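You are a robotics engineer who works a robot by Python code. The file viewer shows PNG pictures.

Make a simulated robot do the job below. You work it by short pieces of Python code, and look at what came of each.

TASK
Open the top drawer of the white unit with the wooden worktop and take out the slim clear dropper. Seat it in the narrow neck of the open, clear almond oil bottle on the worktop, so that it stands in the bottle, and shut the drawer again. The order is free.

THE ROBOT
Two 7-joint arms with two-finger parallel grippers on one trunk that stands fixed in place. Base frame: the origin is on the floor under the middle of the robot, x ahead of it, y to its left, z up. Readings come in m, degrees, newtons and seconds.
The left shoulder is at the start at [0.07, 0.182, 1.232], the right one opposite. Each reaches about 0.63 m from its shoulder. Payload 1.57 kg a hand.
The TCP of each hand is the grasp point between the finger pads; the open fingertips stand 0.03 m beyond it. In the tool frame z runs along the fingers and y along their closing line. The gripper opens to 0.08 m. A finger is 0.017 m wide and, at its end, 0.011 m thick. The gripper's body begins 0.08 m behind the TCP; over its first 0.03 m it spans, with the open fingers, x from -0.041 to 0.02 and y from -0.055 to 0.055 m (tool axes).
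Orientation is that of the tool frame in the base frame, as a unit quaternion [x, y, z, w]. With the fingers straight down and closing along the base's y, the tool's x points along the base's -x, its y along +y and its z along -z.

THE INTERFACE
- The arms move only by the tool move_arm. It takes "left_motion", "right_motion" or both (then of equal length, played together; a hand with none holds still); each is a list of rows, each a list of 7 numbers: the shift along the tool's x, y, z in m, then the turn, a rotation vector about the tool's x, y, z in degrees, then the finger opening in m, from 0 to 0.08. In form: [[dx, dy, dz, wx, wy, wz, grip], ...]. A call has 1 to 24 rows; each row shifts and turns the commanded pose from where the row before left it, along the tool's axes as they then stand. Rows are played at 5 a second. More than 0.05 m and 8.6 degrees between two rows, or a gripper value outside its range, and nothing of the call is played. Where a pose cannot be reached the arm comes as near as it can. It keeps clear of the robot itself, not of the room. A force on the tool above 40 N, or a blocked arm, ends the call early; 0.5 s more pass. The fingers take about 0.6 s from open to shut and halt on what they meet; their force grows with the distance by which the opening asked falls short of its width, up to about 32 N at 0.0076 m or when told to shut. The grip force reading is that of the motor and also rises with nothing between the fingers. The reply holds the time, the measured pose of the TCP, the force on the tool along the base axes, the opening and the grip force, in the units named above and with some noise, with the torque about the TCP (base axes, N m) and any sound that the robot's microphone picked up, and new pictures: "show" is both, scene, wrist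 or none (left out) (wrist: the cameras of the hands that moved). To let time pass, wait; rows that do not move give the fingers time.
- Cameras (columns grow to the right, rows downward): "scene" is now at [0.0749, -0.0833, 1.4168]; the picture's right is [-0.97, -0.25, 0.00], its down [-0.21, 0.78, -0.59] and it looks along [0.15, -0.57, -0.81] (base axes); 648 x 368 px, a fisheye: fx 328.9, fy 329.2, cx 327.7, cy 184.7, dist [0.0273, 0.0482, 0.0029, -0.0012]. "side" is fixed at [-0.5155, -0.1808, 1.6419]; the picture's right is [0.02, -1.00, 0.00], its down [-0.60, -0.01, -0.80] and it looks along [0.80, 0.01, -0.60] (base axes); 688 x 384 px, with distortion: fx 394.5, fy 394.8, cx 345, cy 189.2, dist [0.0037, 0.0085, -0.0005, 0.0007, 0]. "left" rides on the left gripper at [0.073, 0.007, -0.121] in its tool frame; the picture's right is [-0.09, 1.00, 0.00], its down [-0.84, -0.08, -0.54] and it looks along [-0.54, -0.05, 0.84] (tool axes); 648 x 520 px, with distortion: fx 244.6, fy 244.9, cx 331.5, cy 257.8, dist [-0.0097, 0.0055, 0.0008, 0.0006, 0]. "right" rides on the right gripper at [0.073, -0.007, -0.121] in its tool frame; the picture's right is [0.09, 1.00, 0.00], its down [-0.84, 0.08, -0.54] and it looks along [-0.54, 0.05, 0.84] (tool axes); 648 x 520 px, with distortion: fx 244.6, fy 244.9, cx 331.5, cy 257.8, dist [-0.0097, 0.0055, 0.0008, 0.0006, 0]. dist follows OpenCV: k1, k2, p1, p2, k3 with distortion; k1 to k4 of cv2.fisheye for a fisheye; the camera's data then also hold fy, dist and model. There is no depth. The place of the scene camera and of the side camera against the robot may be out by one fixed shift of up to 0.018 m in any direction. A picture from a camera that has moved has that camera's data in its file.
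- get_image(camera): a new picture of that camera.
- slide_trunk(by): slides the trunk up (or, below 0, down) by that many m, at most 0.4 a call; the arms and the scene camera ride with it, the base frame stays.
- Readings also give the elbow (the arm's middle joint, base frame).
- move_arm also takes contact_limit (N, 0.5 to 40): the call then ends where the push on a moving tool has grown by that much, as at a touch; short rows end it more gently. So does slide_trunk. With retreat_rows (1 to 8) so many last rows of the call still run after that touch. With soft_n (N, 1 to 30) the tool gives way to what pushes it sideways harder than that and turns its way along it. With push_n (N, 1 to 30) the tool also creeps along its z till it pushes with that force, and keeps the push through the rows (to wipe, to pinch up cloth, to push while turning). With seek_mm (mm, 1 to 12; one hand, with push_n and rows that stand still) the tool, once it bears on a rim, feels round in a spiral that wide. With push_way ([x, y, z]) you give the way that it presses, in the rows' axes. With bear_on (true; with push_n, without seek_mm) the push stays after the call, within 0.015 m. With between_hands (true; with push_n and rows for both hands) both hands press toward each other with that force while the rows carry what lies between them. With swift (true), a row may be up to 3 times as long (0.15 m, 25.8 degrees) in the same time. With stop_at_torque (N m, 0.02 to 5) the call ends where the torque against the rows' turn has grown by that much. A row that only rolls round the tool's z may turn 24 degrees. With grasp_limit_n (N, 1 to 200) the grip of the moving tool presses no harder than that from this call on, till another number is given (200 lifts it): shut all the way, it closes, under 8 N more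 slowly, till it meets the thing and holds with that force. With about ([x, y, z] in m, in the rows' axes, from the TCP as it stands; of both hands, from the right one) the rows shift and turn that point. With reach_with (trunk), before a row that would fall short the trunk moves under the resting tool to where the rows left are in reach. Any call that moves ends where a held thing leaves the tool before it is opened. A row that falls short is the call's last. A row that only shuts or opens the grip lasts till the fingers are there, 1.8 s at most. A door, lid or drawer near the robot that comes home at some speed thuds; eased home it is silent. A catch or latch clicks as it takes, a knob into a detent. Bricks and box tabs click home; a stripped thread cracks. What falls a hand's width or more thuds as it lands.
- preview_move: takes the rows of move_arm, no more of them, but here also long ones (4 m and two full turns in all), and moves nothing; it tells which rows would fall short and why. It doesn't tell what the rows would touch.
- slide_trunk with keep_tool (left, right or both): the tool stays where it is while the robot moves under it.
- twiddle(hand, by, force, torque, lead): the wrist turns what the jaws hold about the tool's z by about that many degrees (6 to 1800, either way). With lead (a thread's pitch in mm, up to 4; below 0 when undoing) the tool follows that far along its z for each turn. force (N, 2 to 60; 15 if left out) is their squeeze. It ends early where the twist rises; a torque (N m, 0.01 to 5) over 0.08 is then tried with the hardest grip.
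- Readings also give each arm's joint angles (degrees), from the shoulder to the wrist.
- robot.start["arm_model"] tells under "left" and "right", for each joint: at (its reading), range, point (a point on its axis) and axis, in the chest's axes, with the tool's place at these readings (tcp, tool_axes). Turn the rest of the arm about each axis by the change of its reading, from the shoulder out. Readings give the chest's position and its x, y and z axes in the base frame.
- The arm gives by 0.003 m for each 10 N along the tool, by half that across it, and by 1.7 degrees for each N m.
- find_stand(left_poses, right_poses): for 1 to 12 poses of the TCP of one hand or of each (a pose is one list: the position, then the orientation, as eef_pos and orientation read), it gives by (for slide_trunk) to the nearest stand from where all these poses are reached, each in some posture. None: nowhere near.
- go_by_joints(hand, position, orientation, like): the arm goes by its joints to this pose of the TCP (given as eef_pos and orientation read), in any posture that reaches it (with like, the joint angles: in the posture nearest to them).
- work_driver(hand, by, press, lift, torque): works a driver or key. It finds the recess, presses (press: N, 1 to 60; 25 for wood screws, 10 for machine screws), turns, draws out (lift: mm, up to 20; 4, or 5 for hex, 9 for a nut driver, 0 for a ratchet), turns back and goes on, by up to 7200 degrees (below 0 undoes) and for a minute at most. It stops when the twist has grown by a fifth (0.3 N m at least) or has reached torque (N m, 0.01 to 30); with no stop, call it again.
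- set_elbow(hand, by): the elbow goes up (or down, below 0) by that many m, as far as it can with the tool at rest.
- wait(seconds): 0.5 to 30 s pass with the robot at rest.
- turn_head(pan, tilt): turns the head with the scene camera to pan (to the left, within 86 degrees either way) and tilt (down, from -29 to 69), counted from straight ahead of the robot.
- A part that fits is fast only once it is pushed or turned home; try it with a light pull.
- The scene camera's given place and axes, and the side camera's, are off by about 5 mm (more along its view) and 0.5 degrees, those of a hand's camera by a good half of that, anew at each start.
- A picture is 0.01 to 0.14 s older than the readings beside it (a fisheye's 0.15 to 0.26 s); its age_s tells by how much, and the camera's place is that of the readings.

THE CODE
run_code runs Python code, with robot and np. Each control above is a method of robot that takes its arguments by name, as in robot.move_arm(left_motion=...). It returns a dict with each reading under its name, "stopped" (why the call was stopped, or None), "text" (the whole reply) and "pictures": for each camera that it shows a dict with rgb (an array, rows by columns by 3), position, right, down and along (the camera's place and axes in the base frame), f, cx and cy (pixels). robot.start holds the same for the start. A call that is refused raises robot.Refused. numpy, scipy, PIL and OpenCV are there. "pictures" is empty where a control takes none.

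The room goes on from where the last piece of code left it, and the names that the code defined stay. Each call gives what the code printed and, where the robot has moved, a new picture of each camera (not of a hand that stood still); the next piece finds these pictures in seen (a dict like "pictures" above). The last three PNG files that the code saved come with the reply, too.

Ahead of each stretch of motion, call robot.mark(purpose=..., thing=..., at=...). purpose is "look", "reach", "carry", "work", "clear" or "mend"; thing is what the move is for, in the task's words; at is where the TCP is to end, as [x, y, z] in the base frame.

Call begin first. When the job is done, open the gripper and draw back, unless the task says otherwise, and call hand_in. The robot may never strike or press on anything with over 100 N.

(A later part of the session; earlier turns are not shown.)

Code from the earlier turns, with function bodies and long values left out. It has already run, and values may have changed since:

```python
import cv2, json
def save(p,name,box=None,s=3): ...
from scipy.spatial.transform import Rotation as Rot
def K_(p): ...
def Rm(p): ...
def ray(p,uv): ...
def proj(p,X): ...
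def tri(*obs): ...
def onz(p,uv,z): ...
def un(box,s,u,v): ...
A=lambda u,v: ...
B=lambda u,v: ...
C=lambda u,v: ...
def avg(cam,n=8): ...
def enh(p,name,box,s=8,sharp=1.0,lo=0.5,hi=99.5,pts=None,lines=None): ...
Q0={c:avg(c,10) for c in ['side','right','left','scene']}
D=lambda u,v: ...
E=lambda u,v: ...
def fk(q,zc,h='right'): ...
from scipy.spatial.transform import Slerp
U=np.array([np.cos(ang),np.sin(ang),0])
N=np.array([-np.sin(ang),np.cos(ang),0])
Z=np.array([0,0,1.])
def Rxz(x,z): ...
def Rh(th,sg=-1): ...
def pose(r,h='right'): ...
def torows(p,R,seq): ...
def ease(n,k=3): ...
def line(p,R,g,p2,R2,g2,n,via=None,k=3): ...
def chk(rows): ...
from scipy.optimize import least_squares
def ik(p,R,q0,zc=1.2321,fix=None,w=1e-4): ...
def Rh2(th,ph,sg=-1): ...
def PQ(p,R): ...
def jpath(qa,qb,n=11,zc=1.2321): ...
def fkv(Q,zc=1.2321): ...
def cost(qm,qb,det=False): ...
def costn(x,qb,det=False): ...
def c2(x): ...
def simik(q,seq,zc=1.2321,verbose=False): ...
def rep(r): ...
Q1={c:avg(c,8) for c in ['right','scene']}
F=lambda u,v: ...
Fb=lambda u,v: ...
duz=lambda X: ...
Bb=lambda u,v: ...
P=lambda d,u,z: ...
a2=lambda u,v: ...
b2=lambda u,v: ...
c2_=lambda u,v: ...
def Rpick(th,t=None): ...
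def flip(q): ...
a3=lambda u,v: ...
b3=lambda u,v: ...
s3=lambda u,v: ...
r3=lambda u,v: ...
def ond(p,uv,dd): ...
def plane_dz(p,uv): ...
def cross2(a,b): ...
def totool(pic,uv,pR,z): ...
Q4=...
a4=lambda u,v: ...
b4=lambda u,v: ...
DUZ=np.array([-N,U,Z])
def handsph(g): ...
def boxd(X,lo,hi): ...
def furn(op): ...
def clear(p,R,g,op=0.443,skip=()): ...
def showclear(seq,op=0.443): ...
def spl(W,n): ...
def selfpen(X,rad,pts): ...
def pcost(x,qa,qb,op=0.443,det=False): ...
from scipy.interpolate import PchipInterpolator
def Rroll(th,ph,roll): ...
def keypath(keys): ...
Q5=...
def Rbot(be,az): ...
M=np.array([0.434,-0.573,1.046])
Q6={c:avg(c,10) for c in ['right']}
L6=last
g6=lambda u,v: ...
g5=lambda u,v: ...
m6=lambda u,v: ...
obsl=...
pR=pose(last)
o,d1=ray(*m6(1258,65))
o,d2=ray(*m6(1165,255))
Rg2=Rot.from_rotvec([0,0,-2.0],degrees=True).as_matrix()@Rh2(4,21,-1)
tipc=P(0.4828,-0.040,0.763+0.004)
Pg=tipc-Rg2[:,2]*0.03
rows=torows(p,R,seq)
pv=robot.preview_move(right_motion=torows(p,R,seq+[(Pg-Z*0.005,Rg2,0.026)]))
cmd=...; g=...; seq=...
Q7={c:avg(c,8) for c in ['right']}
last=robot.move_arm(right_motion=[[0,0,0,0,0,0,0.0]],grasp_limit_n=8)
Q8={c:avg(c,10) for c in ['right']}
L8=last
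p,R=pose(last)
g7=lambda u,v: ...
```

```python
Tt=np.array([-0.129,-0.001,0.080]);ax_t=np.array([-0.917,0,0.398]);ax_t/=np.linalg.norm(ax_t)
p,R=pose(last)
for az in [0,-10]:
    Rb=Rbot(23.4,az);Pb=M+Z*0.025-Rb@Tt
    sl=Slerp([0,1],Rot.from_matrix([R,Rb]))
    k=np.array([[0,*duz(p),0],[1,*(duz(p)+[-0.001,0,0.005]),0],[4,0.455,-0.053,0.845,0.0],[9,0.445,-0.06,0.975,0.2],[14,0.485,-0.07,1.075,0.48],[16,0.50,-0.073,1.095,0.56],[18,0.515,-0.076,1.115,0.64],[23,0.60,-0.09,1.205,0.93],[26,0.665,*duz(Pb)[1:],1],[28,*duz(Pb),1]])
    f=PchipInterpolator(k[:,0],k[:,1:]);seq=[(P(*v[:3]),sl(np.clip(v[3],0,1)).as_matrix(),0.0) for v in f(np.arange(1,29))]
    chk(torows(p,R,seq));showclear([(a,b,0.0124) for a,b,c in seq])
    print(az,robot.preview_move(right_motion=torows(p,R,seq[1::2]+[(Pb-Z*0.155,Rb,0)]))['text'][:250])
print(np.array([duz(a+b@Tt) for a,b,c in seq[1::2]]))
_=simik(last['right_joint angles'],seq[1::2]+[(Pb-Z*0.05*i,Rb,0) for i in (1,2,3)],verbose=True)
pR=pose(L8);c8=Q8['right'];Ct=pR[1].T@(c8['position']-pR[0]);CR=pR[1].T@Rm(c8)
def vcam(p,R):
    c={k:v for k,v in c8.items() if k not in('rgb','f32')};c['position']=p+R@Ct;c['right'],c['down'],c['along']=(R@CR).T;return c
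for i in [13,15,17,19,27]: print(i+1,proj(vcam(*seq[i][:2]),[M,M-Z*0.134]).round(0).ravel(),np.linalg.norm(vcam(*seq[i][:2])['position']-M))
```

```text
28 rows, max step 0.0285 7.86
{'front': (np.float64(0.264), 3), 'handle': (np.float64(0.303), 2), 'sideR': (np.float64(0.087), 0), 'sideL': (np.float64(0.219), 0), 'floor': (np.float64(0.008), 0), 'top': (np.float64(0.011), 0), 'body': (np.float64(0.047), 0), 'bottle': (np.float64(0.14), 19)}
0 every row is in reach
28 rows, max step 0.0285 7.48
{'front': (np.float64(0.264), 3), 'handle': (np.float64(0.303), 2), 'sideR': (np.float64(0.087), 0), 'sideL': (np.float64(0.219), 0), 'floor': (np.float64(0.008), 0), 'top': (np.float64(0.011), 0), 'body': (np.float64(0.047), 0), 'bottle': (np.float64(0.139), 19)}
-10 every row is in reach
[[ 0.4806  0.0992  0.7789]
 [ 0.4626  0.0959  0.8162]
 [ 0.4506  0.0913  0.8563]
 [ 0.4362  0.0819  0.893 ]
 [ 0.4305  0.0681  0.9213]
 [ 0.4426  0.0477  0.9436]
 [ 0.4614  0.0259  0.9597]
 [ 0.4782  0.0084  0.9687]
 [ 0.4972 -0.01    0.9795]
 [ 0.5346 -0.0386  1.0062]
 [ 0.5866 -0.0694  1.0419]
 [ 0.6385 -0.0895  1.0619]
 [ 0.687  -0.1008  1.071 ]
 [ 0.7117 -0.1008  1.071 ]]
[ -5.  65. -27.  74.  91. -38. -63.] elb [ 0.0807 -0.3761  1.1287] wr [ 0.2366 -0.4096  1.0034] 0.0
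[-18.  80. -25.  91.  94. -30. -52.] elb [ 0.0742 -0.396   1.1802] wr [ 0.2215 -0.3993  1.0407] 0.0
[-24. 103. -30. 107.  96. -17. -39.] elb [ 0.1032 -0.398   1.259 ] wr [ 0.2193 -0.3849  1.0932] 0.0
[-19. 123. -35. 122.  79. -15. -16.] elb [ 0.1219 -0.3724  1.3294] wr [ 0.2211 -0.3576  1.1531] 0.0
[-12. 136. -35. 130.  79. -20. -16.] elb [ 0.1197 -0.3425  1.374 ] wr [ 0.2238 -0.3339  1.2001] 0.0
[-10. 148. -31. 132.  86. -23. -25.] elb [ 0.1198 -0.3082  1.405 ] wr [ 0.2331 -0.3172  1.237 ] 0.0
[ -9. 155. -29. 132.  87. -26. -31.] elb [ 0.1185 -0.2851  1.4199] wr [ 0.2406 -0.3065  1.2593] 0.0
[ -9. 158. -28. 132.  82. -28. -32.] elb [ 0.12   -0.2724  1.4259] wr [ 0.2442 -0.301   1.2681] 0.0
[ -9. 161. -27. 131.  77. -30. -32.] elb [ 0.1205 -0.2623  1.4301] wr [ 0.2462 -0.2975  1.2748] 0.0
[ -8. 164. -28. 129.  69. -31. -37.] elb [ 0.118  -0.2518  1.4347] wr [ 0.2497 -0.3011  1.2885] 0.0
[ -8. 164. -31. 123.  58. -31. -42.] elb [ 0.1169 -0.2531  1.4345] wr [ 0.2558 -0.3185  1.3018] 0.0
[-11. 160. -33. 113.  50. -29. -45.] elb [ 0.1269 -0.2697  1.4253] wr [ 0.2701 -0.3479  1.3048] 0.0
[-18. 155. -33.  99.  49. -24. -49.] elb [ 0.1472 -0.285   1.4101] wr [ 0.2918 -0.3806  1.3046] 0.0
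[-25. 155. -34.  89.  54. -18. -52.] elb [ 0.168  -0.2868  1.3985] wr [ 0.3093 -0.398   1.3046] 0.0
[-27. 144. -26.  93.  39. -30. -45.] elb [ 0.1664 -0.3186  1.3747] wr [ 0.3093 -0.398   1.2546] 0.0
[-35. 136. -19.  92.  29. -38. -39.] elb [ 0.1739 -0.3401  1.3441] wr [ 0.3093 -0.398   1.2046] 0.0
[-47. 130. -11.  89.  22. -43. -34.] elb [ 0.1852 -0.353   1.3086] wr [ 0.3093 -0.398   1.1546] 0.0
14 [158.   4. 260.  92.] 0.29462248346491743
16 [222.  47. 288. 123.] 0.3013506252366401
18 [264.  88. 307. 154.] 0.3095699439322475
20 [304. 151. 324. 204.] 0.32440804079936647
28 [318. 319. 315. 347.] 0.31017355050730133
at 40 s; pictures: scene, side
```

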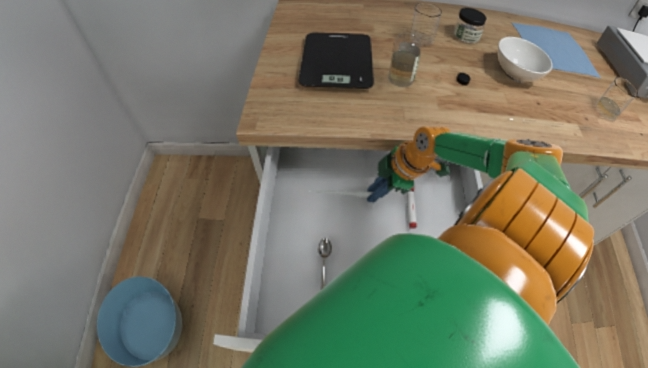

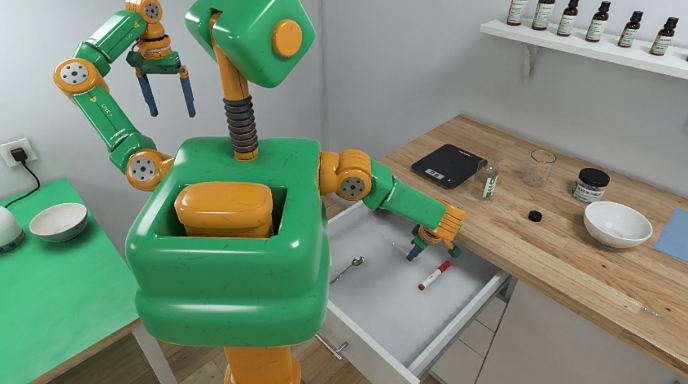

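```python
p,R=pose(last)
Rb=Rbot(23.4,-8);Pb=M+Z*0.02-Rb@Tt;sl=Slerp([0,1],Rot.from_matrix([R,Rb]))
for (dl,zl,fl) in [(0.43,0.93,0.08)]:
    Pl=P(dl,-0.06,zl);Rl=sl(fl).as_matrix()
    s1=line(p,R,0,Pl,Rl,0,8,via=[p+Z*0.04+N*0.012],k=3);showclear([(a,b,0.0124) for a,b,c in s1])
    ql=simik(last['right_joint angles'],s1)[-1];print('ql',ql.round(0))
    for (dm,zm,fm) in [(0.54,1.14,0.75),(0.53,1.13,0.9)]:
      Pm=P(dm,-0.08,zm);Rmm=sl(fm).as_matrix()
      for q3 in [-15,5]:
        qm,e=ik(Pm,Rmm,[40,60,q3,120,40,-80,-130],1.2321,(2,q3));print('qm',qm.round(0),round(e,4),proj(vcam(Pm,Rmm),[M,M-Z*0.134]).round(0).ravel())
        Q=ql+(qm-ql)*np.linspace(0,1,21)[:,None];pp,RR,pts=fkv(Q);showclear([(a,b,0.0124) for a,b in zip(pp,RR)])
        print(np.array([[*duz(a),*duz(a+b@Tt)] for a,b in zip(pp[::4],RR[::4])]).round(3))
        s2=line(Pm,Rmm,0,Pb,Rb,0,6,k=0)+[(Pb-Z*0.05*i,Rb,0) for i in (1,2,3)];print(simik(qm,s2)[[5,8]].round(0))
```

```text
{'front': (np.float64(0.266), 5), 'handle': (np.float64(0.308), 7), 'sideR': (np.float64(0.088), 0), 'sideL': (np.float64(0.22), 0), 'floor': (np.float64(0.007), 0), 'top': (np.float64(0.012), 0), 'body': (np.float64(0.047), 0), 'bottle': (np.float64(0.162), 0)}
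ql [-15. 116. -41. 120.  82. -12. -20.]
qm [ 15. 116. -16. 130.  60. -80. -61.] 0.0022 [304. 140. 326. 197.]
{'front': (np.float64(0.269), 0), 'handle': (np.float64(0.308), 0), 'sideR': (np.float64(0.191), 0), 'sideL': (np.float64(0.239), 2), 'floor': (np.float64(0.14), 0), 'top': (np.float64(0.057), 7), 'body': (np.float64(0.105), 6), 'bottle': (np.float64(0.126), 18)}
[[ 0.43  -0.06   0.93   0.428  0.085  0.886]
 [ 0.448 -0.053  0.953  0.419  0.082  0.89 ]
 [ 0.473 -0.052  0.984  0.429  0.065  0.898]
 [ 0.5   -0.055  1.026  0.455  0.039  0.916]
 [ 0.524 -0.064  1.079  0.492  0.005  0.947]
 [ 0.54  -0.079  1.14   0.53  -0.035  0.995]]
[[ -7. 116.  -4.  91.  49. -51. -96.]
 [-47. 107.  11.  89.  17. -49. -62.]]
qm [  14.   79.    6.  128.   41. -114.  -85.] 0.0094 [304. 140. 326. 197.]
{'front': (np.float64(0.269), 0), 'handle': (np.float64(0.308), 0), 'sideR': (np.float64(0.191), 0), 'sideL': (np.float64(0.215), 6), 'floor': (np.float64(0.14), 0), 'top': (np.float64(0.052), 8), 'body': (np.float64(0.1), 8), 'bottle': (np.float64(0.122), 17)}
[[ 0.43  -0.06   0.93   0.428  0.085  0.886]
 [ 0.441 -0.036  0.942  0.397  0.095  0.879]
 [ 0.472 -0.02   0.973  0.41   0.085  0.883]
 [ 0.509 -0.018  1.023  0.455  0.061  0.905]
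 [ 0.536 -0.035  1.085  0.506  0.023  0.948]
 [ 0.541 -0.074  1.141  0.531 -0.032  0.996]]
[[  -9.  105.   11.   91.   43.  -60. -107.]
 [ -49.  105.   15.   89.   16.  -50.  -64.]]
qm [  1. 125. -18. 142.  42. -79. -48.] 0.0079 [318. 154. 324. 219.]
{'front': (np.float64(0.269), 0), 'handle': (np.float64(0.308), 0), 'sideR': (np.float64(0.191), 0), 'sideL': (np.float64(0.241), 0), 'floor': (np.float64(0.14), 0), 'top': (np.float64(0.065), 9), 'body': (np.float64(0.113), 8), 'bottle': (np.float64(0.133), 18)}
[[ 0.43  -0.06   0.93   0.428  0.085  0.886]
 [ 0.434 -0.064  0.946  0.4    0.067  0.877]
 [ 0.453 -0.071  0.972  0.401  0.033  0.874]
 [ 0.48  -0.076  1.01   0.431 -0.004  0.886]
 [ 0.509 -0.077  1.063  0.482 -0.037  0.919]
 [ 0.53  -0.074  1.13   0.538 -0.061  0.979]]
[[-10. 128. -13.  91.  53. -41. -85.]
 [-45. 111.   5.  89.  17. -48. -57.]]
qm [   1.   72.    9.  140.   20. -115.  -95.] 0.0169 [318. 154. 324. 219.]
{'front': (np.float64(0.255), 4), 'handle': (np.float64(0.299), 2), 'sideR': (np.float64(0.191), 0), 'sideL': (np.float64(0.202), 8), 'floor': (np.float64(0.138), 2), 'top': (np.float64(0.058), 10), 'body': (np.float64(0.106), 10), 'bottle': (np.float64(0.131), 18)}
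[[ 0.43  -0.06   0.93   0.428  0.085  0.886]
 [ 0.422 -0.035  0.931  0.363  0.089  0.866]
 [ 0.447 -0.015  0.953  0.367  0.071  0.857]
 [ 0.488 -0.006  1.001  0.427  0.047  0.873]
 [ 0.523 -0.021  1.068  0.5    0.008  0.921]
 [ 0.53  -0.068  1.13   0.538 -0.058  0.979]]
[[ -11.  103.   15.   91.   42.  -62. -109.]
 [ -49.  105.   16.   89.   16.  -50.  -65.]]
at 40 s; pictures: none, as the robot has not moved
```

```python
p,R=pose(last)
Pl=P(0.43,-0.06,0.93);Rl=sl(0.08).as_matrix()
s1=line(p,R,0,Pl,Rl,0,9,via=[p+Z*0.04+N*0.012],k=3);rows=torows(p,R,s1);chk(rows)
robot.mark(purpose='carry',thing='slim clear dropper',at=Pb.tolist())
last=robot.move_arm(right_motion=rows,show='wrist');rep(last);L9=last;Q9={'right':last['pictures']['right']}
enh(Q9['right'],'a.png',(285,200,385,330),5,0.3,lo=1)
Pm=P(0.54,-0.08,1.14);Rmm=sl(0.75).as_matrix()
qm,e=ik(Pm,Rmm,[15,112,-14,130,60,-80,-61],1.2321,(2,-13))
ql=np.array(last['right_joint angles']);Q=ql+(qm-ql)*np.linspace(0,1,21)[:,None];pp,RR,pts=fkv(Q)
tc=boxd((pp+RR@Tt)@DUZ.T,*furn(0.443)['top']).min();print('tip clearance',tc,qm);showclear([(a,b,0.0124) for a,b in zip(pp,RR)])
if last['stopped'] is None and last['right_finger_gap']>0.011 and tc>0.035:
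    last=robot.go_by_joints(hand='right',position=Pm.tolist(),orientation=Rot.from_matrix(Rmm).as_quat().tolist(),like=qm.tolist());rep(last);cmd=(Pm,Rmm,0)
    Q10={c:avg(c,12) for c in ['right','scene','side']};L10=last
    enh(Q10['right'],'b.png',(260,110,370,240),8,lo=8)
    enh(Q10['right'],'c.png',(285,200,385,330),7,lo=1)
```

```text
9 rows, max step 0.0262 1.4
{'stopped': None, 't': 42.4, 'right_eef_pos': [0.2617, -0.3468, 0.9312], 'right_orientation': [-0.416, 0.897, -0.015, 0.148], 'right_wrist_force': [-0.1, -0.6, -0.5], 'right_wrist_torque': [-0.01, 0.03, 0.05], 'right_finger_gap': 0.0124, 'right_gripper_force': 8.0, 'right_joint angles': [-15.2, 117.4, -42.4, 120.2, 82.9, -9.9, -20.5], 'right_elbow': [0.1108, -0.3817, 1.3109], 'chest position': [0.0028, -0.0011, 1.2321]}
{"right joints allow a turn about the tool's z of": [200.0, -330.0]}
tip clearance 0.05200826169276491 [ 14.67   113.7991 -14.2095 129.7179  59.7877 -82.422  -61.7538]
{'front': (np.float64(0.27), 0), 'handle': (np.float64(0.309), 0), 'sideR': (np.float64(0.19), 0), 'sideL': (np.float64(0.241), 3), 'floor': (np.float64(0.142), 0), 'top': (np.float64(0.058), 7), 'body': (np.float64(0.106), 7), 'bottle': (np.float64(0.126), 18)}
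{'stopped': None, 't': 44.4, 'right_eef_pos': [0.3266, -0.4369, 1.1405], 'right_orientation': [0.714, -0.567, 0.385, 0.141], 'right_wrist_force': [0.1, 0.1, -0.3], 'right_wrist_torque': [0.0, 0.01, 0.01], 'right_finger_gap': 0.0124, 'right_gripper_force': 7.6, 'right_joint angles': [19.5, 115.6, -19.2, 130.7, 60.3, -79.5, -62.4], 'right_elbow': [0.0609, -0.3826, 1.3204], 'chest position': [0.0029, -0.0012, 1.2318]}
at 44 s; pictures: scene, right, side, a.png, b.png, c.png
```

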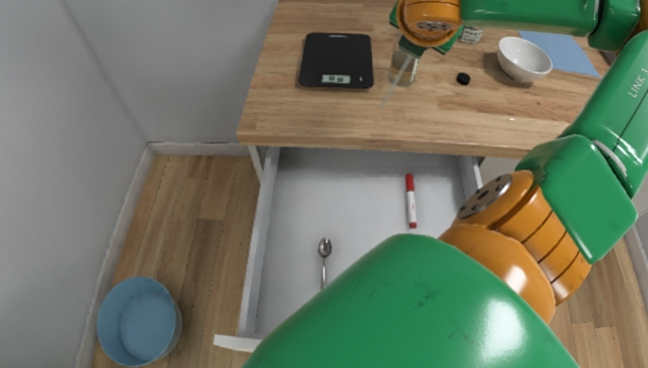

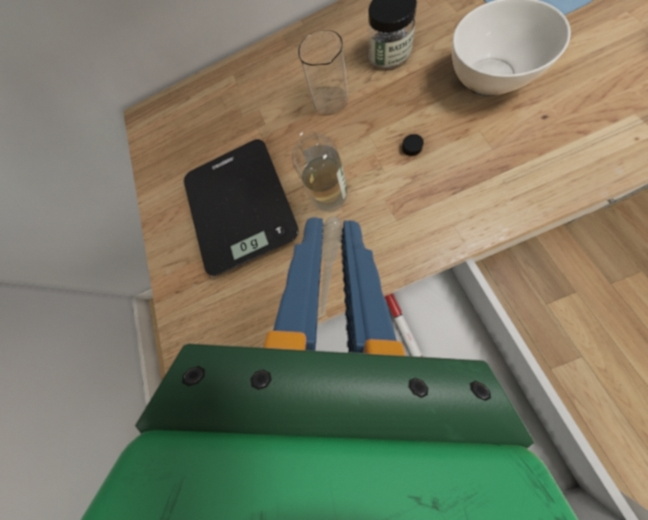

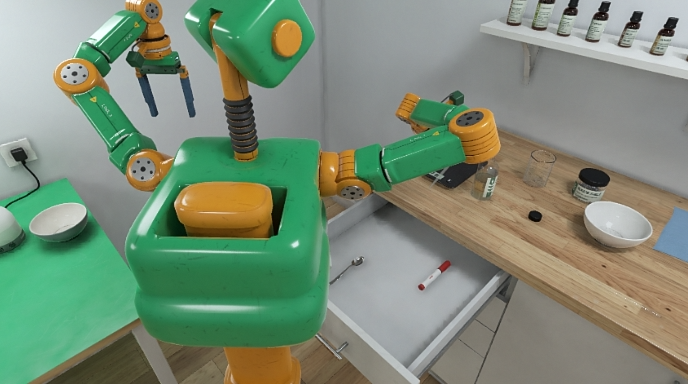

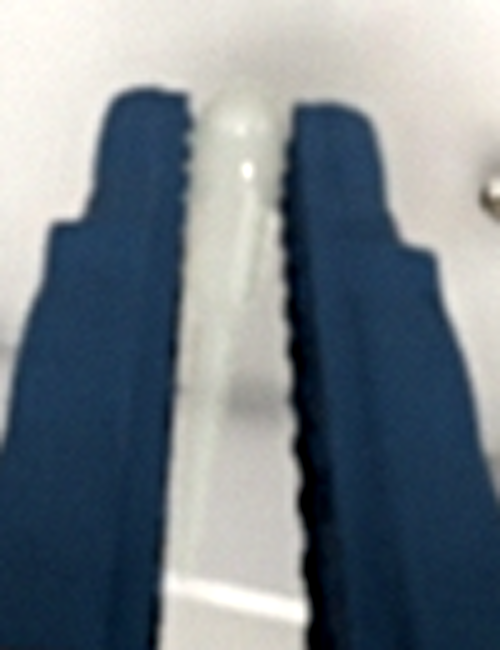

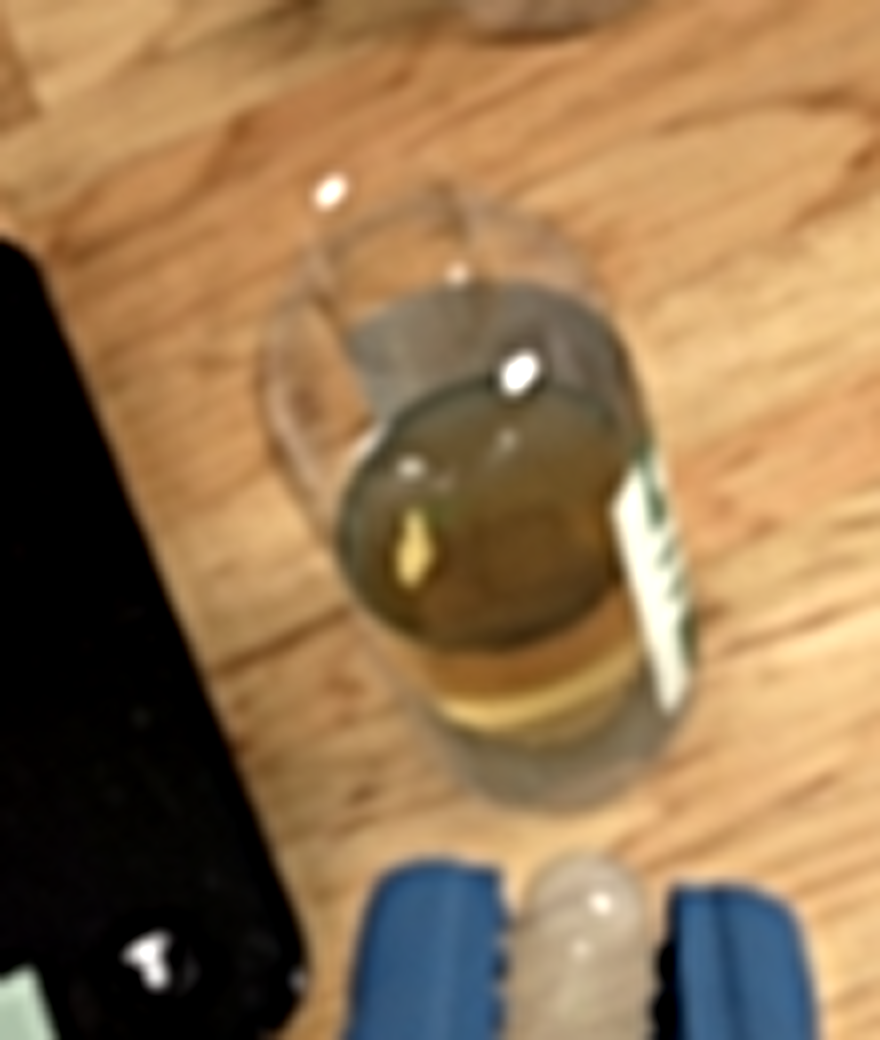

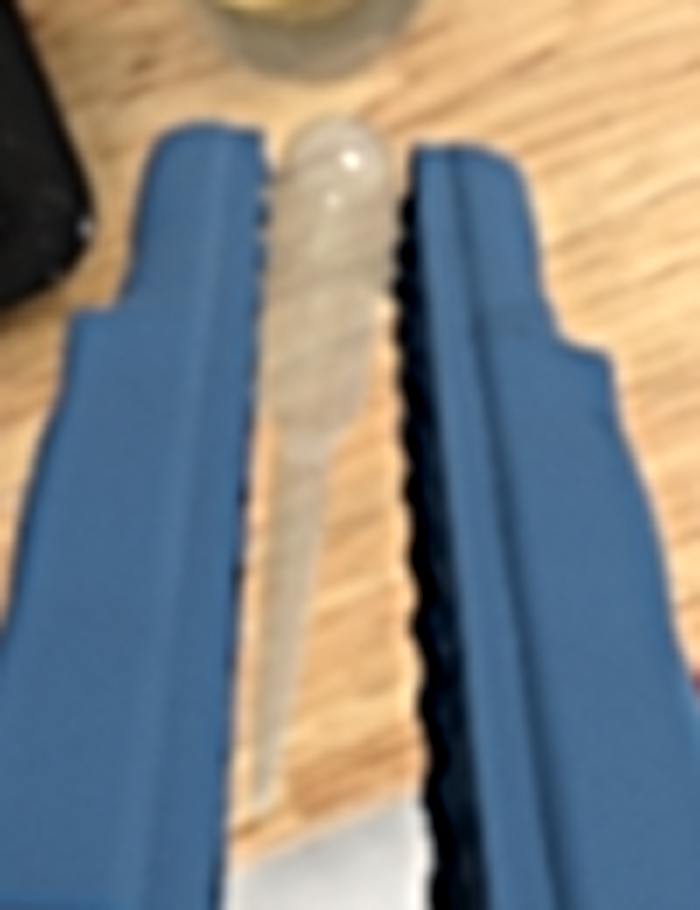

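```python
def circ(c,r,n=40): t=np.linspace(0,2*np.pi,n);return np.array(c)+r*np.c_[np.cos(t),np.sin(t),0*t]
def bottle(M,rb=0.0275,rn=0.0115):
    b=np.array([M[0],M[1],0]);return [circ(b+Z*z,r) for z,r in [(0.912,rb),(0.965,rb),(1.005,rb),(M[2]-0.017,rn),(M[2],rn)]]
enh(Q10['right'],'a.png',(275,115,365,220),10,lo=8,lines=bottle(M))
enh(Q0['right'],'b.png',(185,195,265,275),12,lines=bottle(M))
enh(Q1['right'],'c.png',(460,210,648,320),7,lines=bottle(M))
```

```text
at 44 s; pictures: a.png, b.png, c.png
```

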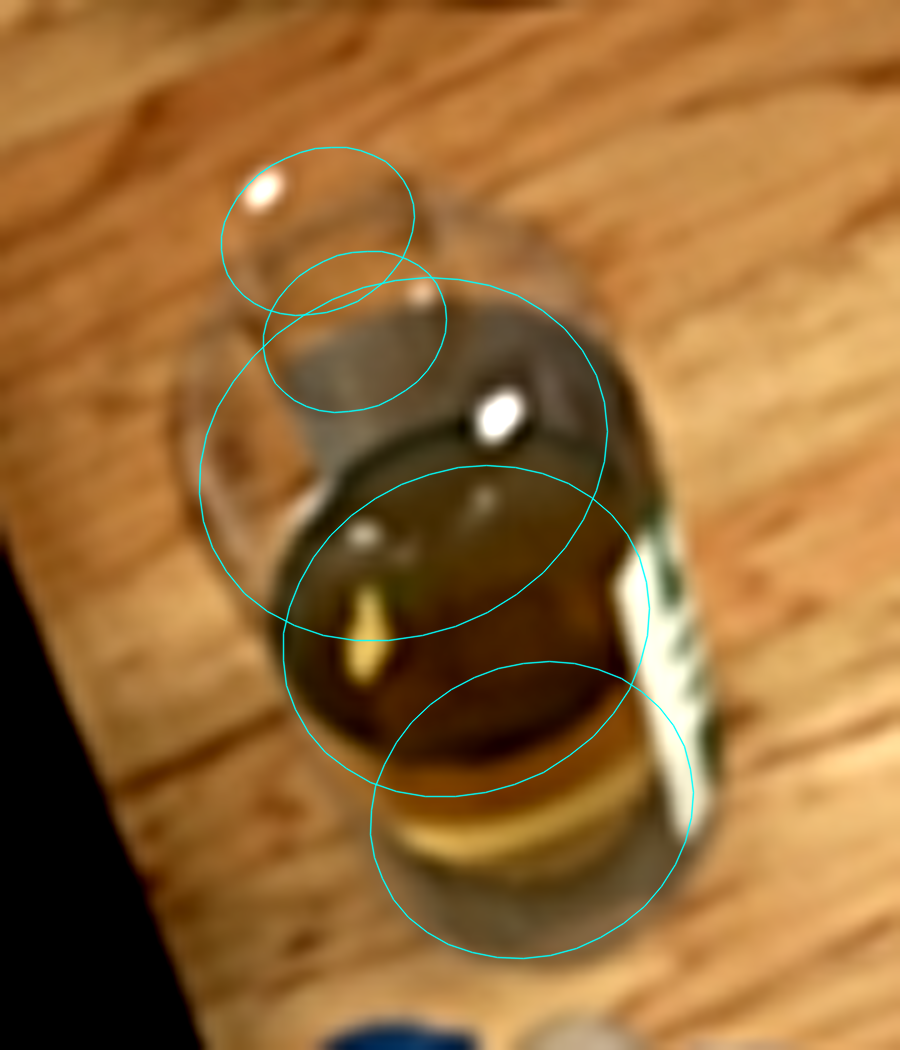

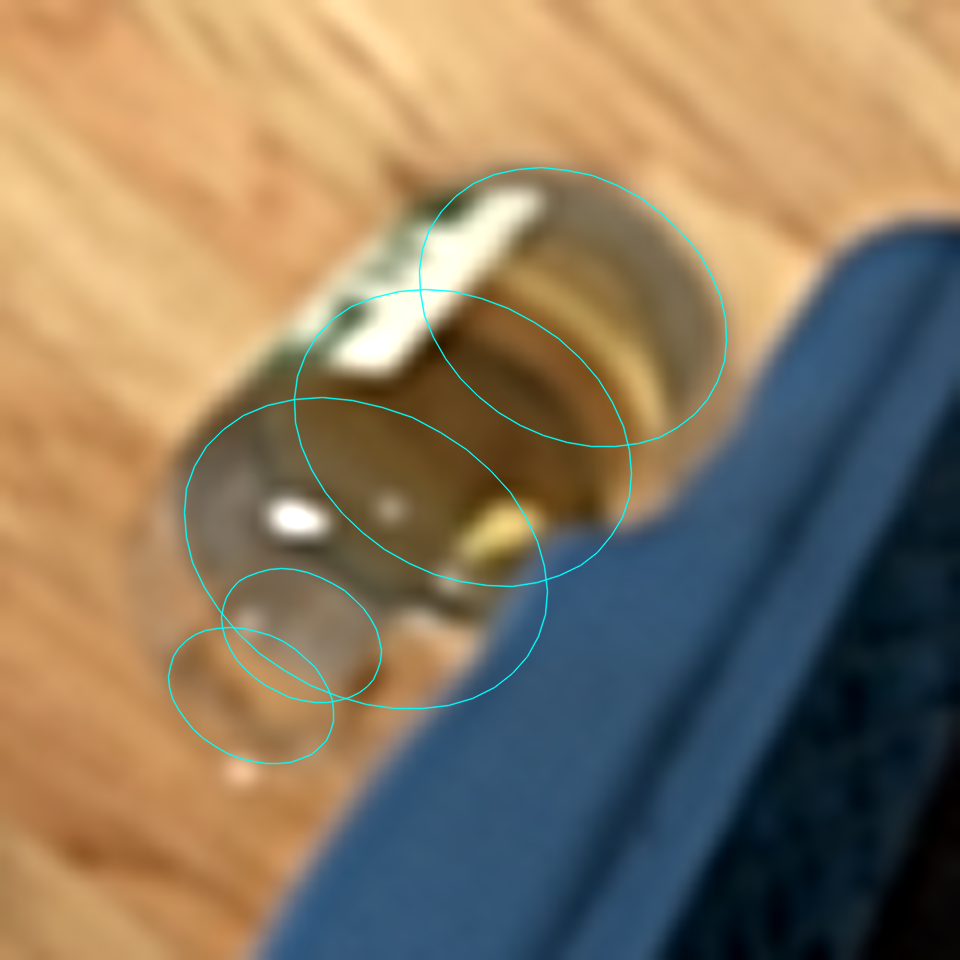

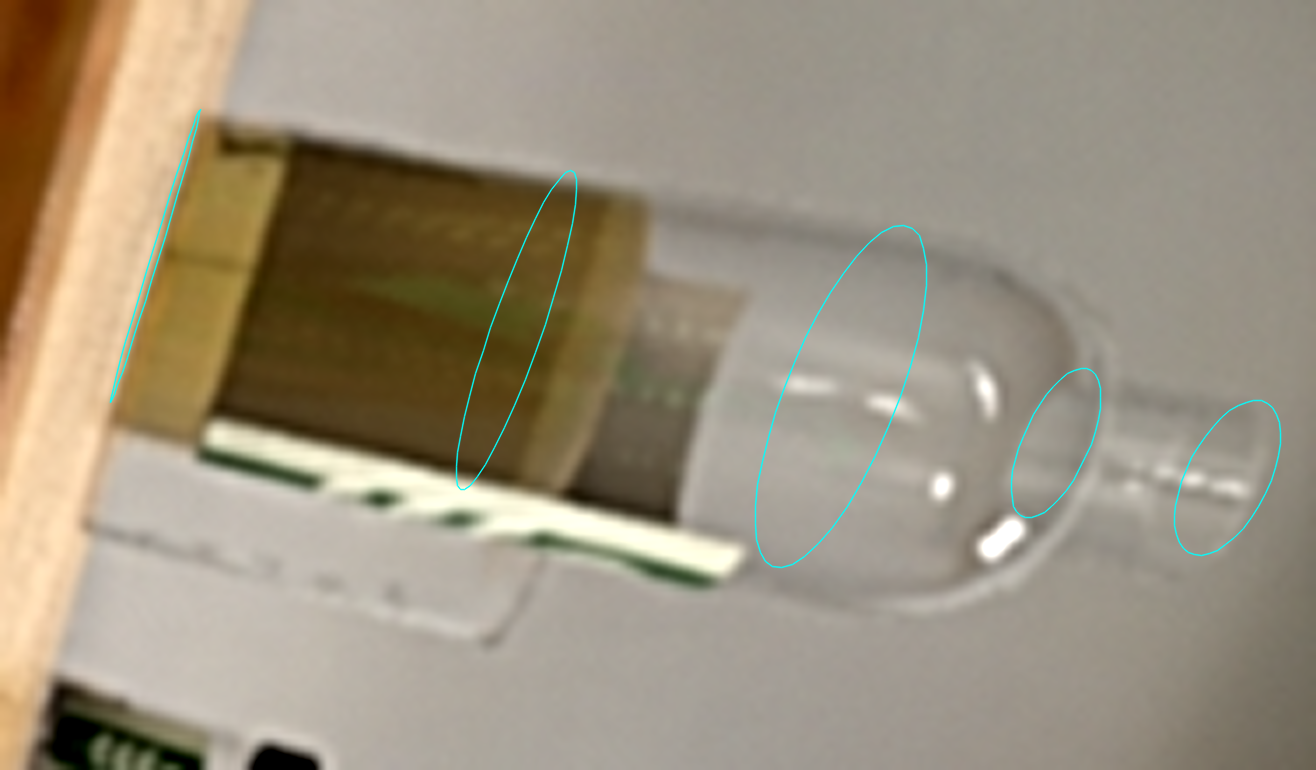

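```python
h10=lambda u,v:(Q10['right'],un((275,115),10,u,v))
print('oil',tri(h10(458,592),Bb(435,475),Fb(585,348)),tri(h10(458,592),Fb(585,348)))
print('label low',tri(h10(688,840),Bb(548,192),Fb(210,420)),'label top',tri(h10(612,570),Bb(392,376),Fb(748,546)))
# worktop texture matches between the first and the present hand picture
def ortho(pic,z=0.912,res=0.001):
    dd,uu=np.meshgrid(np.arange(0.55,1.0,res),np.arange(-0.55,0.2,res),indexing='ij')
    X=dd[...,None]*-N+uu[...,None]*U+Z*z;uv=proj(pic,X.reshape(-1,3)).reshape(*dd.shape,2).astype(np.float32)
    g=pic['f32'].mean(2);return cv2.remap(g,uv[...,0],uv[...,1],cv2.INTER_CUBIC),uv
oa,uva=ortho(Q0['right']);ob,uvb=ortho(Q10['right'])
hp=lambda a:cv2.GaussianBlur(a,(0,0),1.5)-cv2.GaussianBlur(a,(0,0),10)
oa_,ob_=hp(oa),hp(ob);tex=[]
for i in range(45,400,50):
  for j in range(45,700,50):
    t=oa_[i-30:i+31,j-30:j+31];s=ob_[i-42:i+43,j-42:j+43]
    if oa[i-30:i+31,j-30:j+31].min()<90: continue
    c=cv2.matchTemplate(s,t,cv2.TM_CCOEFF_NORMED);_,mx,_,l=cv2.minMaxLoc(c)
    if mx>0.8:
        di,dj=l[1]-12,l[0]-12;tex.append([(Q0['right'],tuple(uva[i,j])),(Q10['right'],tuple(uvb[i+di,j+dj]))]);print((i,j,di,dj,round(mx,2)),end=' ')
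tracks={'oil':[h10(458,592),Bb(435,475),Fb(585,348)],'ll':[h10(688,840),Bb(548,192),Fb(210,420)],'lt':[h10(612,570),Bb(392,376),Fb(748,546)],
'hL':[F(288,85),B(1041,461)],'hR':[F(206,1060),B(821,203)],'tip':[g7(301,790),g6(300,995),g5(1082,290)],'neck':[g7(338,505),g6(358,520),g5(748,355)],
'print':[m6(808,110),g5(184,369),(Q7['right'],(436,82.5))],'mend':[m6(1210,160),g5(161,122),(Q4['right'],(586,309))],'spoon':[(Q6['right'],(542,276)),(Q5['right'],(442.5,22)),(Q7['right'],(578,321))]}
for i,t in enumerate(tex): tracks['t%d'%i]=t
def corr(pic,h):
    c={k:v for k,v in pic.items()};R=Rm(pic);c['position']=pic['position']+R@h[:3];c['right'],c['down'],c['along']=(R@Rot.from_rotvec(h[3:]).as_matrix()).T;return c
def tri0(obs):
    A=np.zeros((3,3));b=np.zeros(3);rs=[ray(*o) for o in obs]
    for o,d in rs: Mx=np.eye(3)-np.outer(d,d);A+=Mx;b+=Mx@o
    X=np.linalg.solve(A,b);return X,np.concatenate([np.cross(X-o,d) for o,d in rs])
def fres(h):
    e=[tri0([(corr(a,h),b) for a,b in t])[1]/(0.0012 if k[1:].isdigit()==False else 0.003) for k,t in tracks.items()]
    return np.concatenate(e+[h[:3]/[0.002,0.002,0.003],h[3:]/np.radians(0.25)])
s=least_squares(fres,np.zeros(6),x_scale=0.001);HE=s.x;print('\nhand-eye',HE[:3],np.degrees(HE[3:]),(fres(np.zeros(6))**2).sum(),(s.fun**2).sum())
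for k in ['oil','tip','neck']: X,e=tri0([(corr(a,HE),b) for a,b in tracks[k]]);print(k,X,np.abs(e).max())
print('top z',np.mean([tri0([(corr(a,HE),b) for a,b in t])[0][2] for t in tex]))
print('mouth',tri0([(corr(a,HE),b) for a,b in [h10(325,238),Bb(258,705),Fb(1218,487)]]))
print('finger corners',[totool(corr(Q6['right'],HE),g6(*uv)[1],pose(L6),0.03) for uv in [(243,690),(625,725)]])
```

```text
oil (array([ 0.434 , -0.5736,  0.9747]), [0.0013, 0.0012, 0.0001]) (array([ 0.4331, -0.5728,  0.9744]), [0.0005, 0.0005])
label low (array([ 0.4022, -0.5685,  0.9277]), [0.001, 0.0019, 0.0011]) label top (array([ 0.4038, -0.5688,  0.9976]), [0.0008, 0.0023, 0.0015])
(45, 195, -3, -2, 0.95) (45, 245, -3, -1, 0.97) (45, 295, -3, -1, 0.97) (45, 345, -3, -1, 0.98) (45, 395, -3, -12, 0.83) (45, 645, -2, -2, 0.95) (95, 145, -3, -1, 1.0) (95, 195, -3, -1, 0.99) (95, 245, -3, -1, 0.99) (95, 295, -3, -1, 0.99) (95, 345, -3, -1, 0.99) (145, 95, -3, -1, 0.98) (145, 145, -3, -1, 0.98) (145, 195, -3, -1, 0.99) (145, 345, -3, -1, 0.99) (145, 395, -4, -6, 0.84) (195, 345, -4, -1, 0.98) (245, 295, -4, -1, 0.99) (245, 345, -4, -1, 0.99) (295, 295, -4, -1, 0.97) (295, 345, -5, -2, 0.98) (295, 395, -5, -3, 0.91) (345, 345, -5, -2, 0.9) (345, 395, -5, -1, 0.96) (395, 145, -7, -12, 0.83) 
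hand-eye [-0.0017 -0.0002 -0.0005] [0.1823 0.0732 0.0528] 57.58014940616432 19.85263116077923
oil [ 0.4347 -0.5749  0.9739] 0.0010109003900207747
tip [ 0.4191 -0.2725  0.7608] 0.0007076965179994843
neck [ 0.341  -0.3452  0.7664] 0.0008094376917680002
top z 0.9153537117230472
mouth (array([ 0.4341, -0.5738,  1.0456]), array([-0.0001, -0.0006,  0.0004,  0.0003,  0.0003,  0.    ,  0.0002, -0.0001, -0.0005]))
finger corners [array([ 0.0076, -0.0159,  0.03  ]), array([0.0074, 0.0124, 0.03  ])]
at 44 s; pictures: none, as the robot has not moved
```

```python
M=np.array([0.4343,-0.5741,1.0456])
p8,R8=pose(L8);Tw=np.array([0.4191,-0.2725,0.7608]);Nw=np.array([0.341,-0.3452,0.7664])
T0=R8.T@(Tw-p8);N0=R8.T@(Nw-p8);print(T0,N0)
p10,R10=pose(L10);c10=corr(Q10['right'],HE)
def along_ray(uv,X):
    o,d=ray(c10,un((285,200),7,*uv));o=R10.T@(o-p10);d=R10.T@d;return o+d*np.linalg.norm(X-o)
Tt=along_ray((261,812),T0);Nt=along_ray((302,462),N0);print(Tt,Nt)
ax_t=(Tt-Nt)/np.linalg.norm(Tt-Nt);print(ax_t,np.degrees(np.arcsin(ax_t[2])))
Rb=Rbot(np.degrees(np.arcsin(ax_t[2])),-8);Rb=Rot.from_rotvec(np.cross(Rb@ax_t,-Z)).as_matrix()@Rb
Pb=M+Z*0.012-Rb@Tt
p,R,g=cmd
seq=line(p,R,0,Pb,Rb,0,12,via=[P(0.585,-0.09,1.225),Pb+Z*0.025+N*0.01],k=3);rows=torows(p,R,seq);chk(rows)
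print(np.array([duz(a+b@Tt-M) for a,b,c in seq]))
print(simik(last['right_joint angles'],seq+[(Pb-Z*0.035*i,Rb,0) for i in range(1,5)])[[5,11,13,15]].round(0))
pv=robot.preview_move(right_motion=torows(p,R,seq+[(Pb-Z*0.035*i,Rb,0) for i in range(1,5)]));print(pv['text'])
enh(Q10['scene'],'c.png',(365,30,435,115),10,pts=[p10+R10@Tt,p10+R10@Nt])
if 'every row' in pv['text']:
    robot.mark(purpose='carry',thing='slim clear dropper',at=(Pb-Z*0.137).tolist())
    last=robot.move_arm(right_motion=rows);rep(last);cmd=seq[-1];p,R=pose(last);print('tip-M',duz(p+R@Tt-M))
    Q11={c:avg(c,14) for c in ['right','scene','side']};L11=last
    enh(Q11['right'],'a.png',(295,280,365,360),12,lo=15)
    enh(corr(Q11['right'],HE),'b.png',(295,280,365,360),12,lo=15,lines=[circ(M,0.0125),circ([*M[:2],0.974],0.028)],pts=[p+R@Tt,M])
```

```text
[-0.1302 -0.0024  0.0823] [-0.0325 -0.0019  0.0391]
[-0.1328 -0.0005  0.0797] [-0.0347 -0.0017  0.0377]
[-0.9194  0.0112  0.3932] 23.15588187469291
12 rows, max step 0.0259 2.96
[[-0.1799  0.0649 -0.046 ]
 [-0.1691  0.0601 -0.0331]
 [-0.1511  0.0529 -0.0165]
 [-0.1284  0.0447 -0.0012]
 [-0.1048  0.0367  0.0102]
 [-0.0811  0.029   0.0178]
 [-0.0585  0.0218  0.022 ]
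 [-0.0379  0.015   0.0231]
 [-0.0203  0.0089  0.0212]
 [-0.0083  0.0041  0.0175]
 [-0.0023  0.0013  0.014 ]
 [ 0.      0.      0.012 ]]
[[  8. 117.  -6. 104.  60. -68. -90.]
 [ -6. 114.  -3.  90.  46. -52. -96.]
 [-17. 106.  -1.  93.  30. -52. -84.]
 [-45. 106.  11.  89.  17. -49. -63.]]
every row is in reach
{'stopped': None, 't': 47.6, 'right_eef_pos': [0.4199, -0.5582, 1.2113], 'right_orientation': [0.746, -0.373, 0.496, 0.242], 'right_wrist_force': [-0.1, 0.7, 0.3], 'right_wrist_torque': [0.0, -0.01, -0.02], 'right_finger_gap': 0.0124, 'right_gripper_force': 7.7, 'right_joint angles': [-4.4, 114.0, -4.2, 91.5, 46.3, -51.8, -96.3], 'right_elbow': [0.1, -0.3824, 1.3149], 'chest position': [0.0028, -0.0012, 1.2315]}
{"right joints allow a turn about the tool's z of": [280.0, -110.0]}
tip-M [0.     0.0001 0.0123]
at 48 s; pictures: scene, right, side, c.png, a.png, b.png
```

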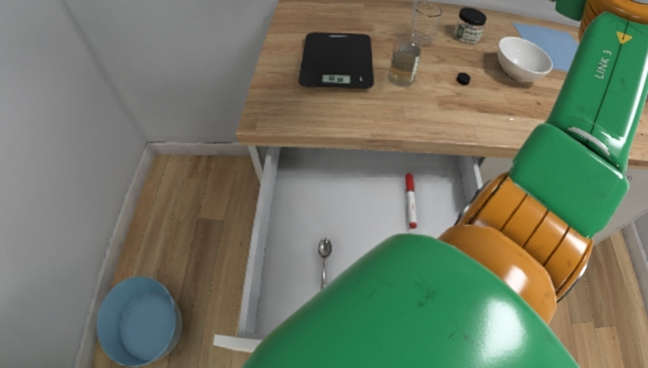

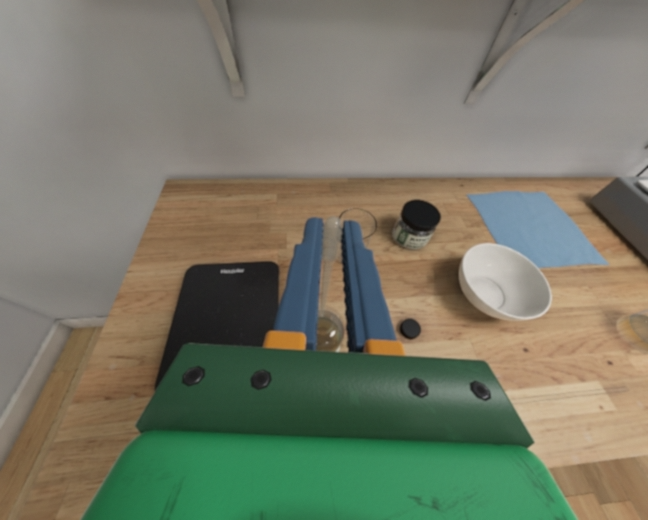

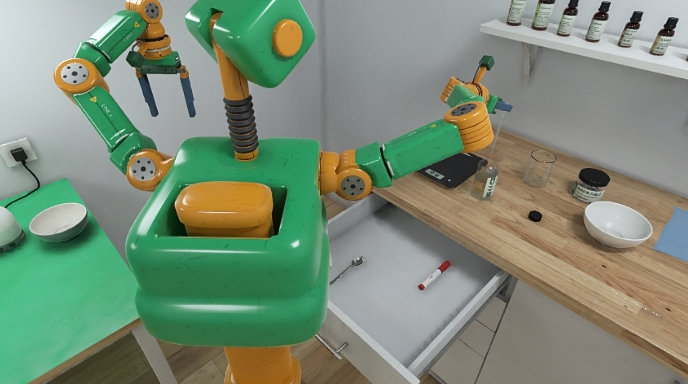

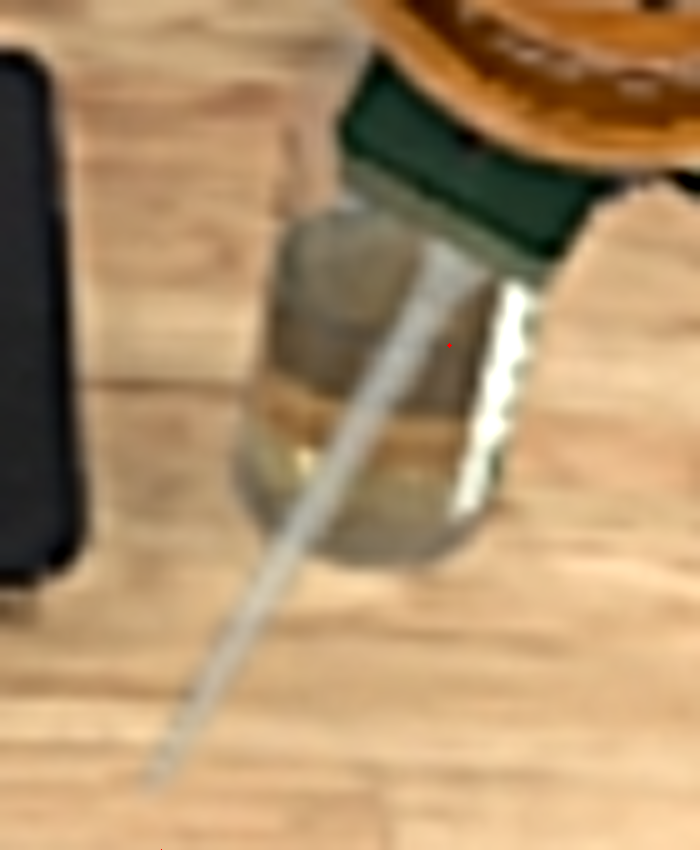

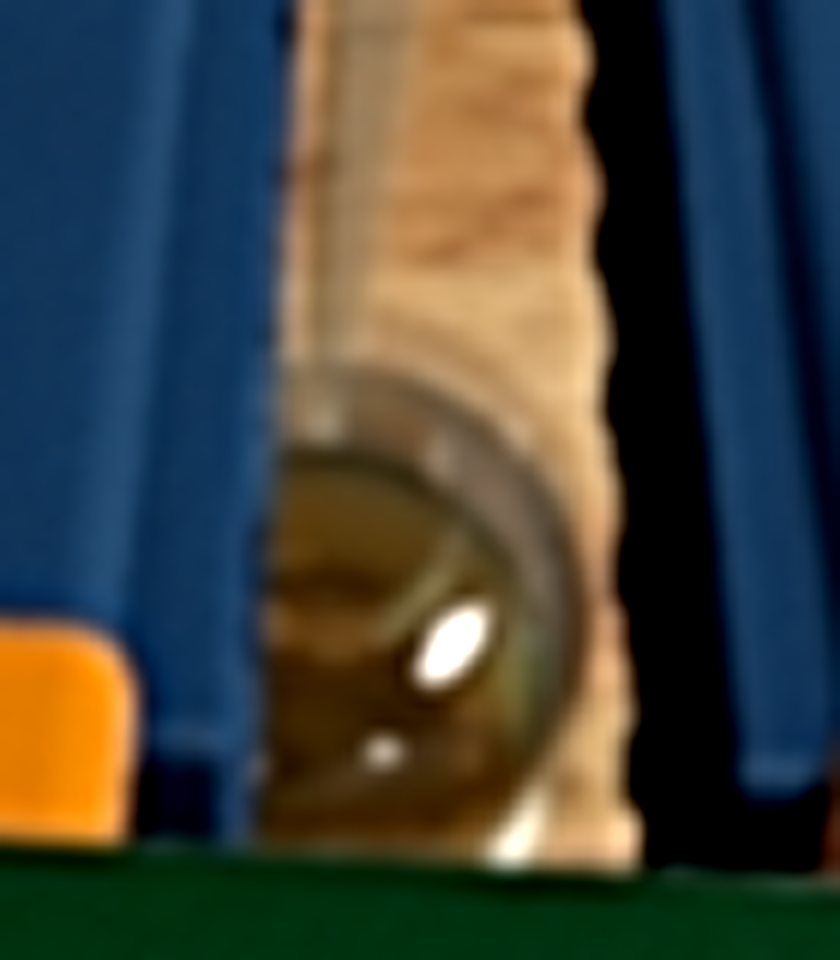

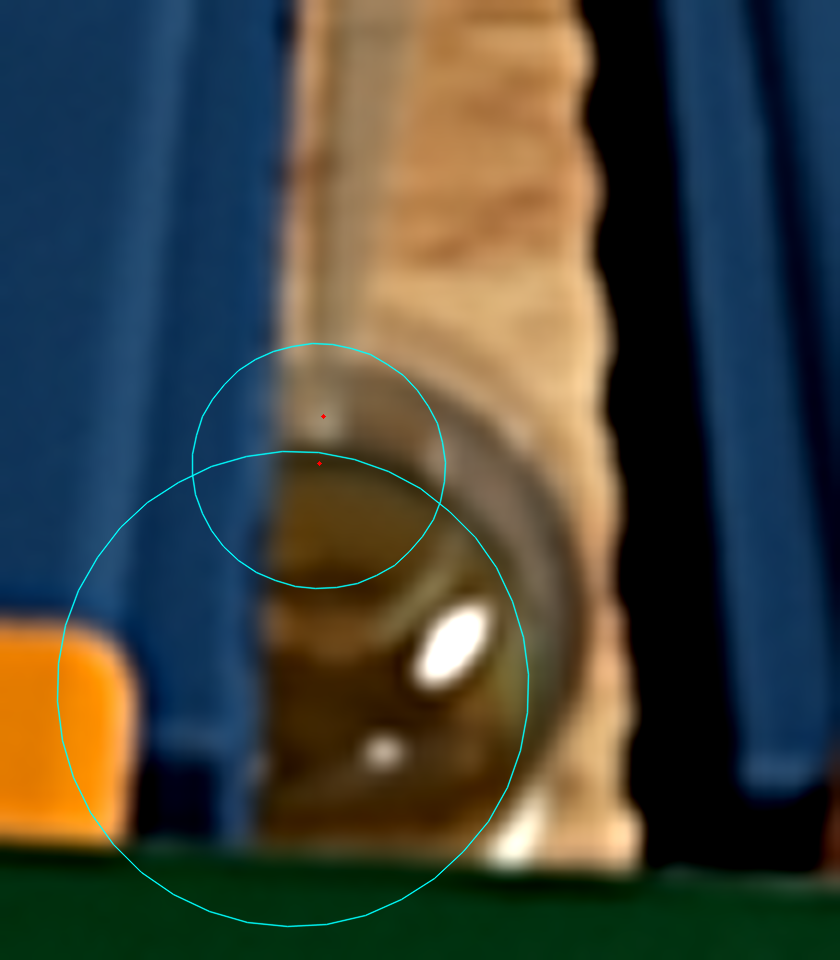

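```python
p,R=pose(last)
enh(Q11['scene'],'a.png',(378,0,448,95),10,pts=[p+R@Tt,M,[*M[:2],0.974]])
enh(Q11['side'],'b.png',(460,100,530,205),9,pts=[p+R@Tt,M,[*M[:2],0.974],p+R@Nt])
```

```text
at 48 s; pictures: a.png, b.png
```

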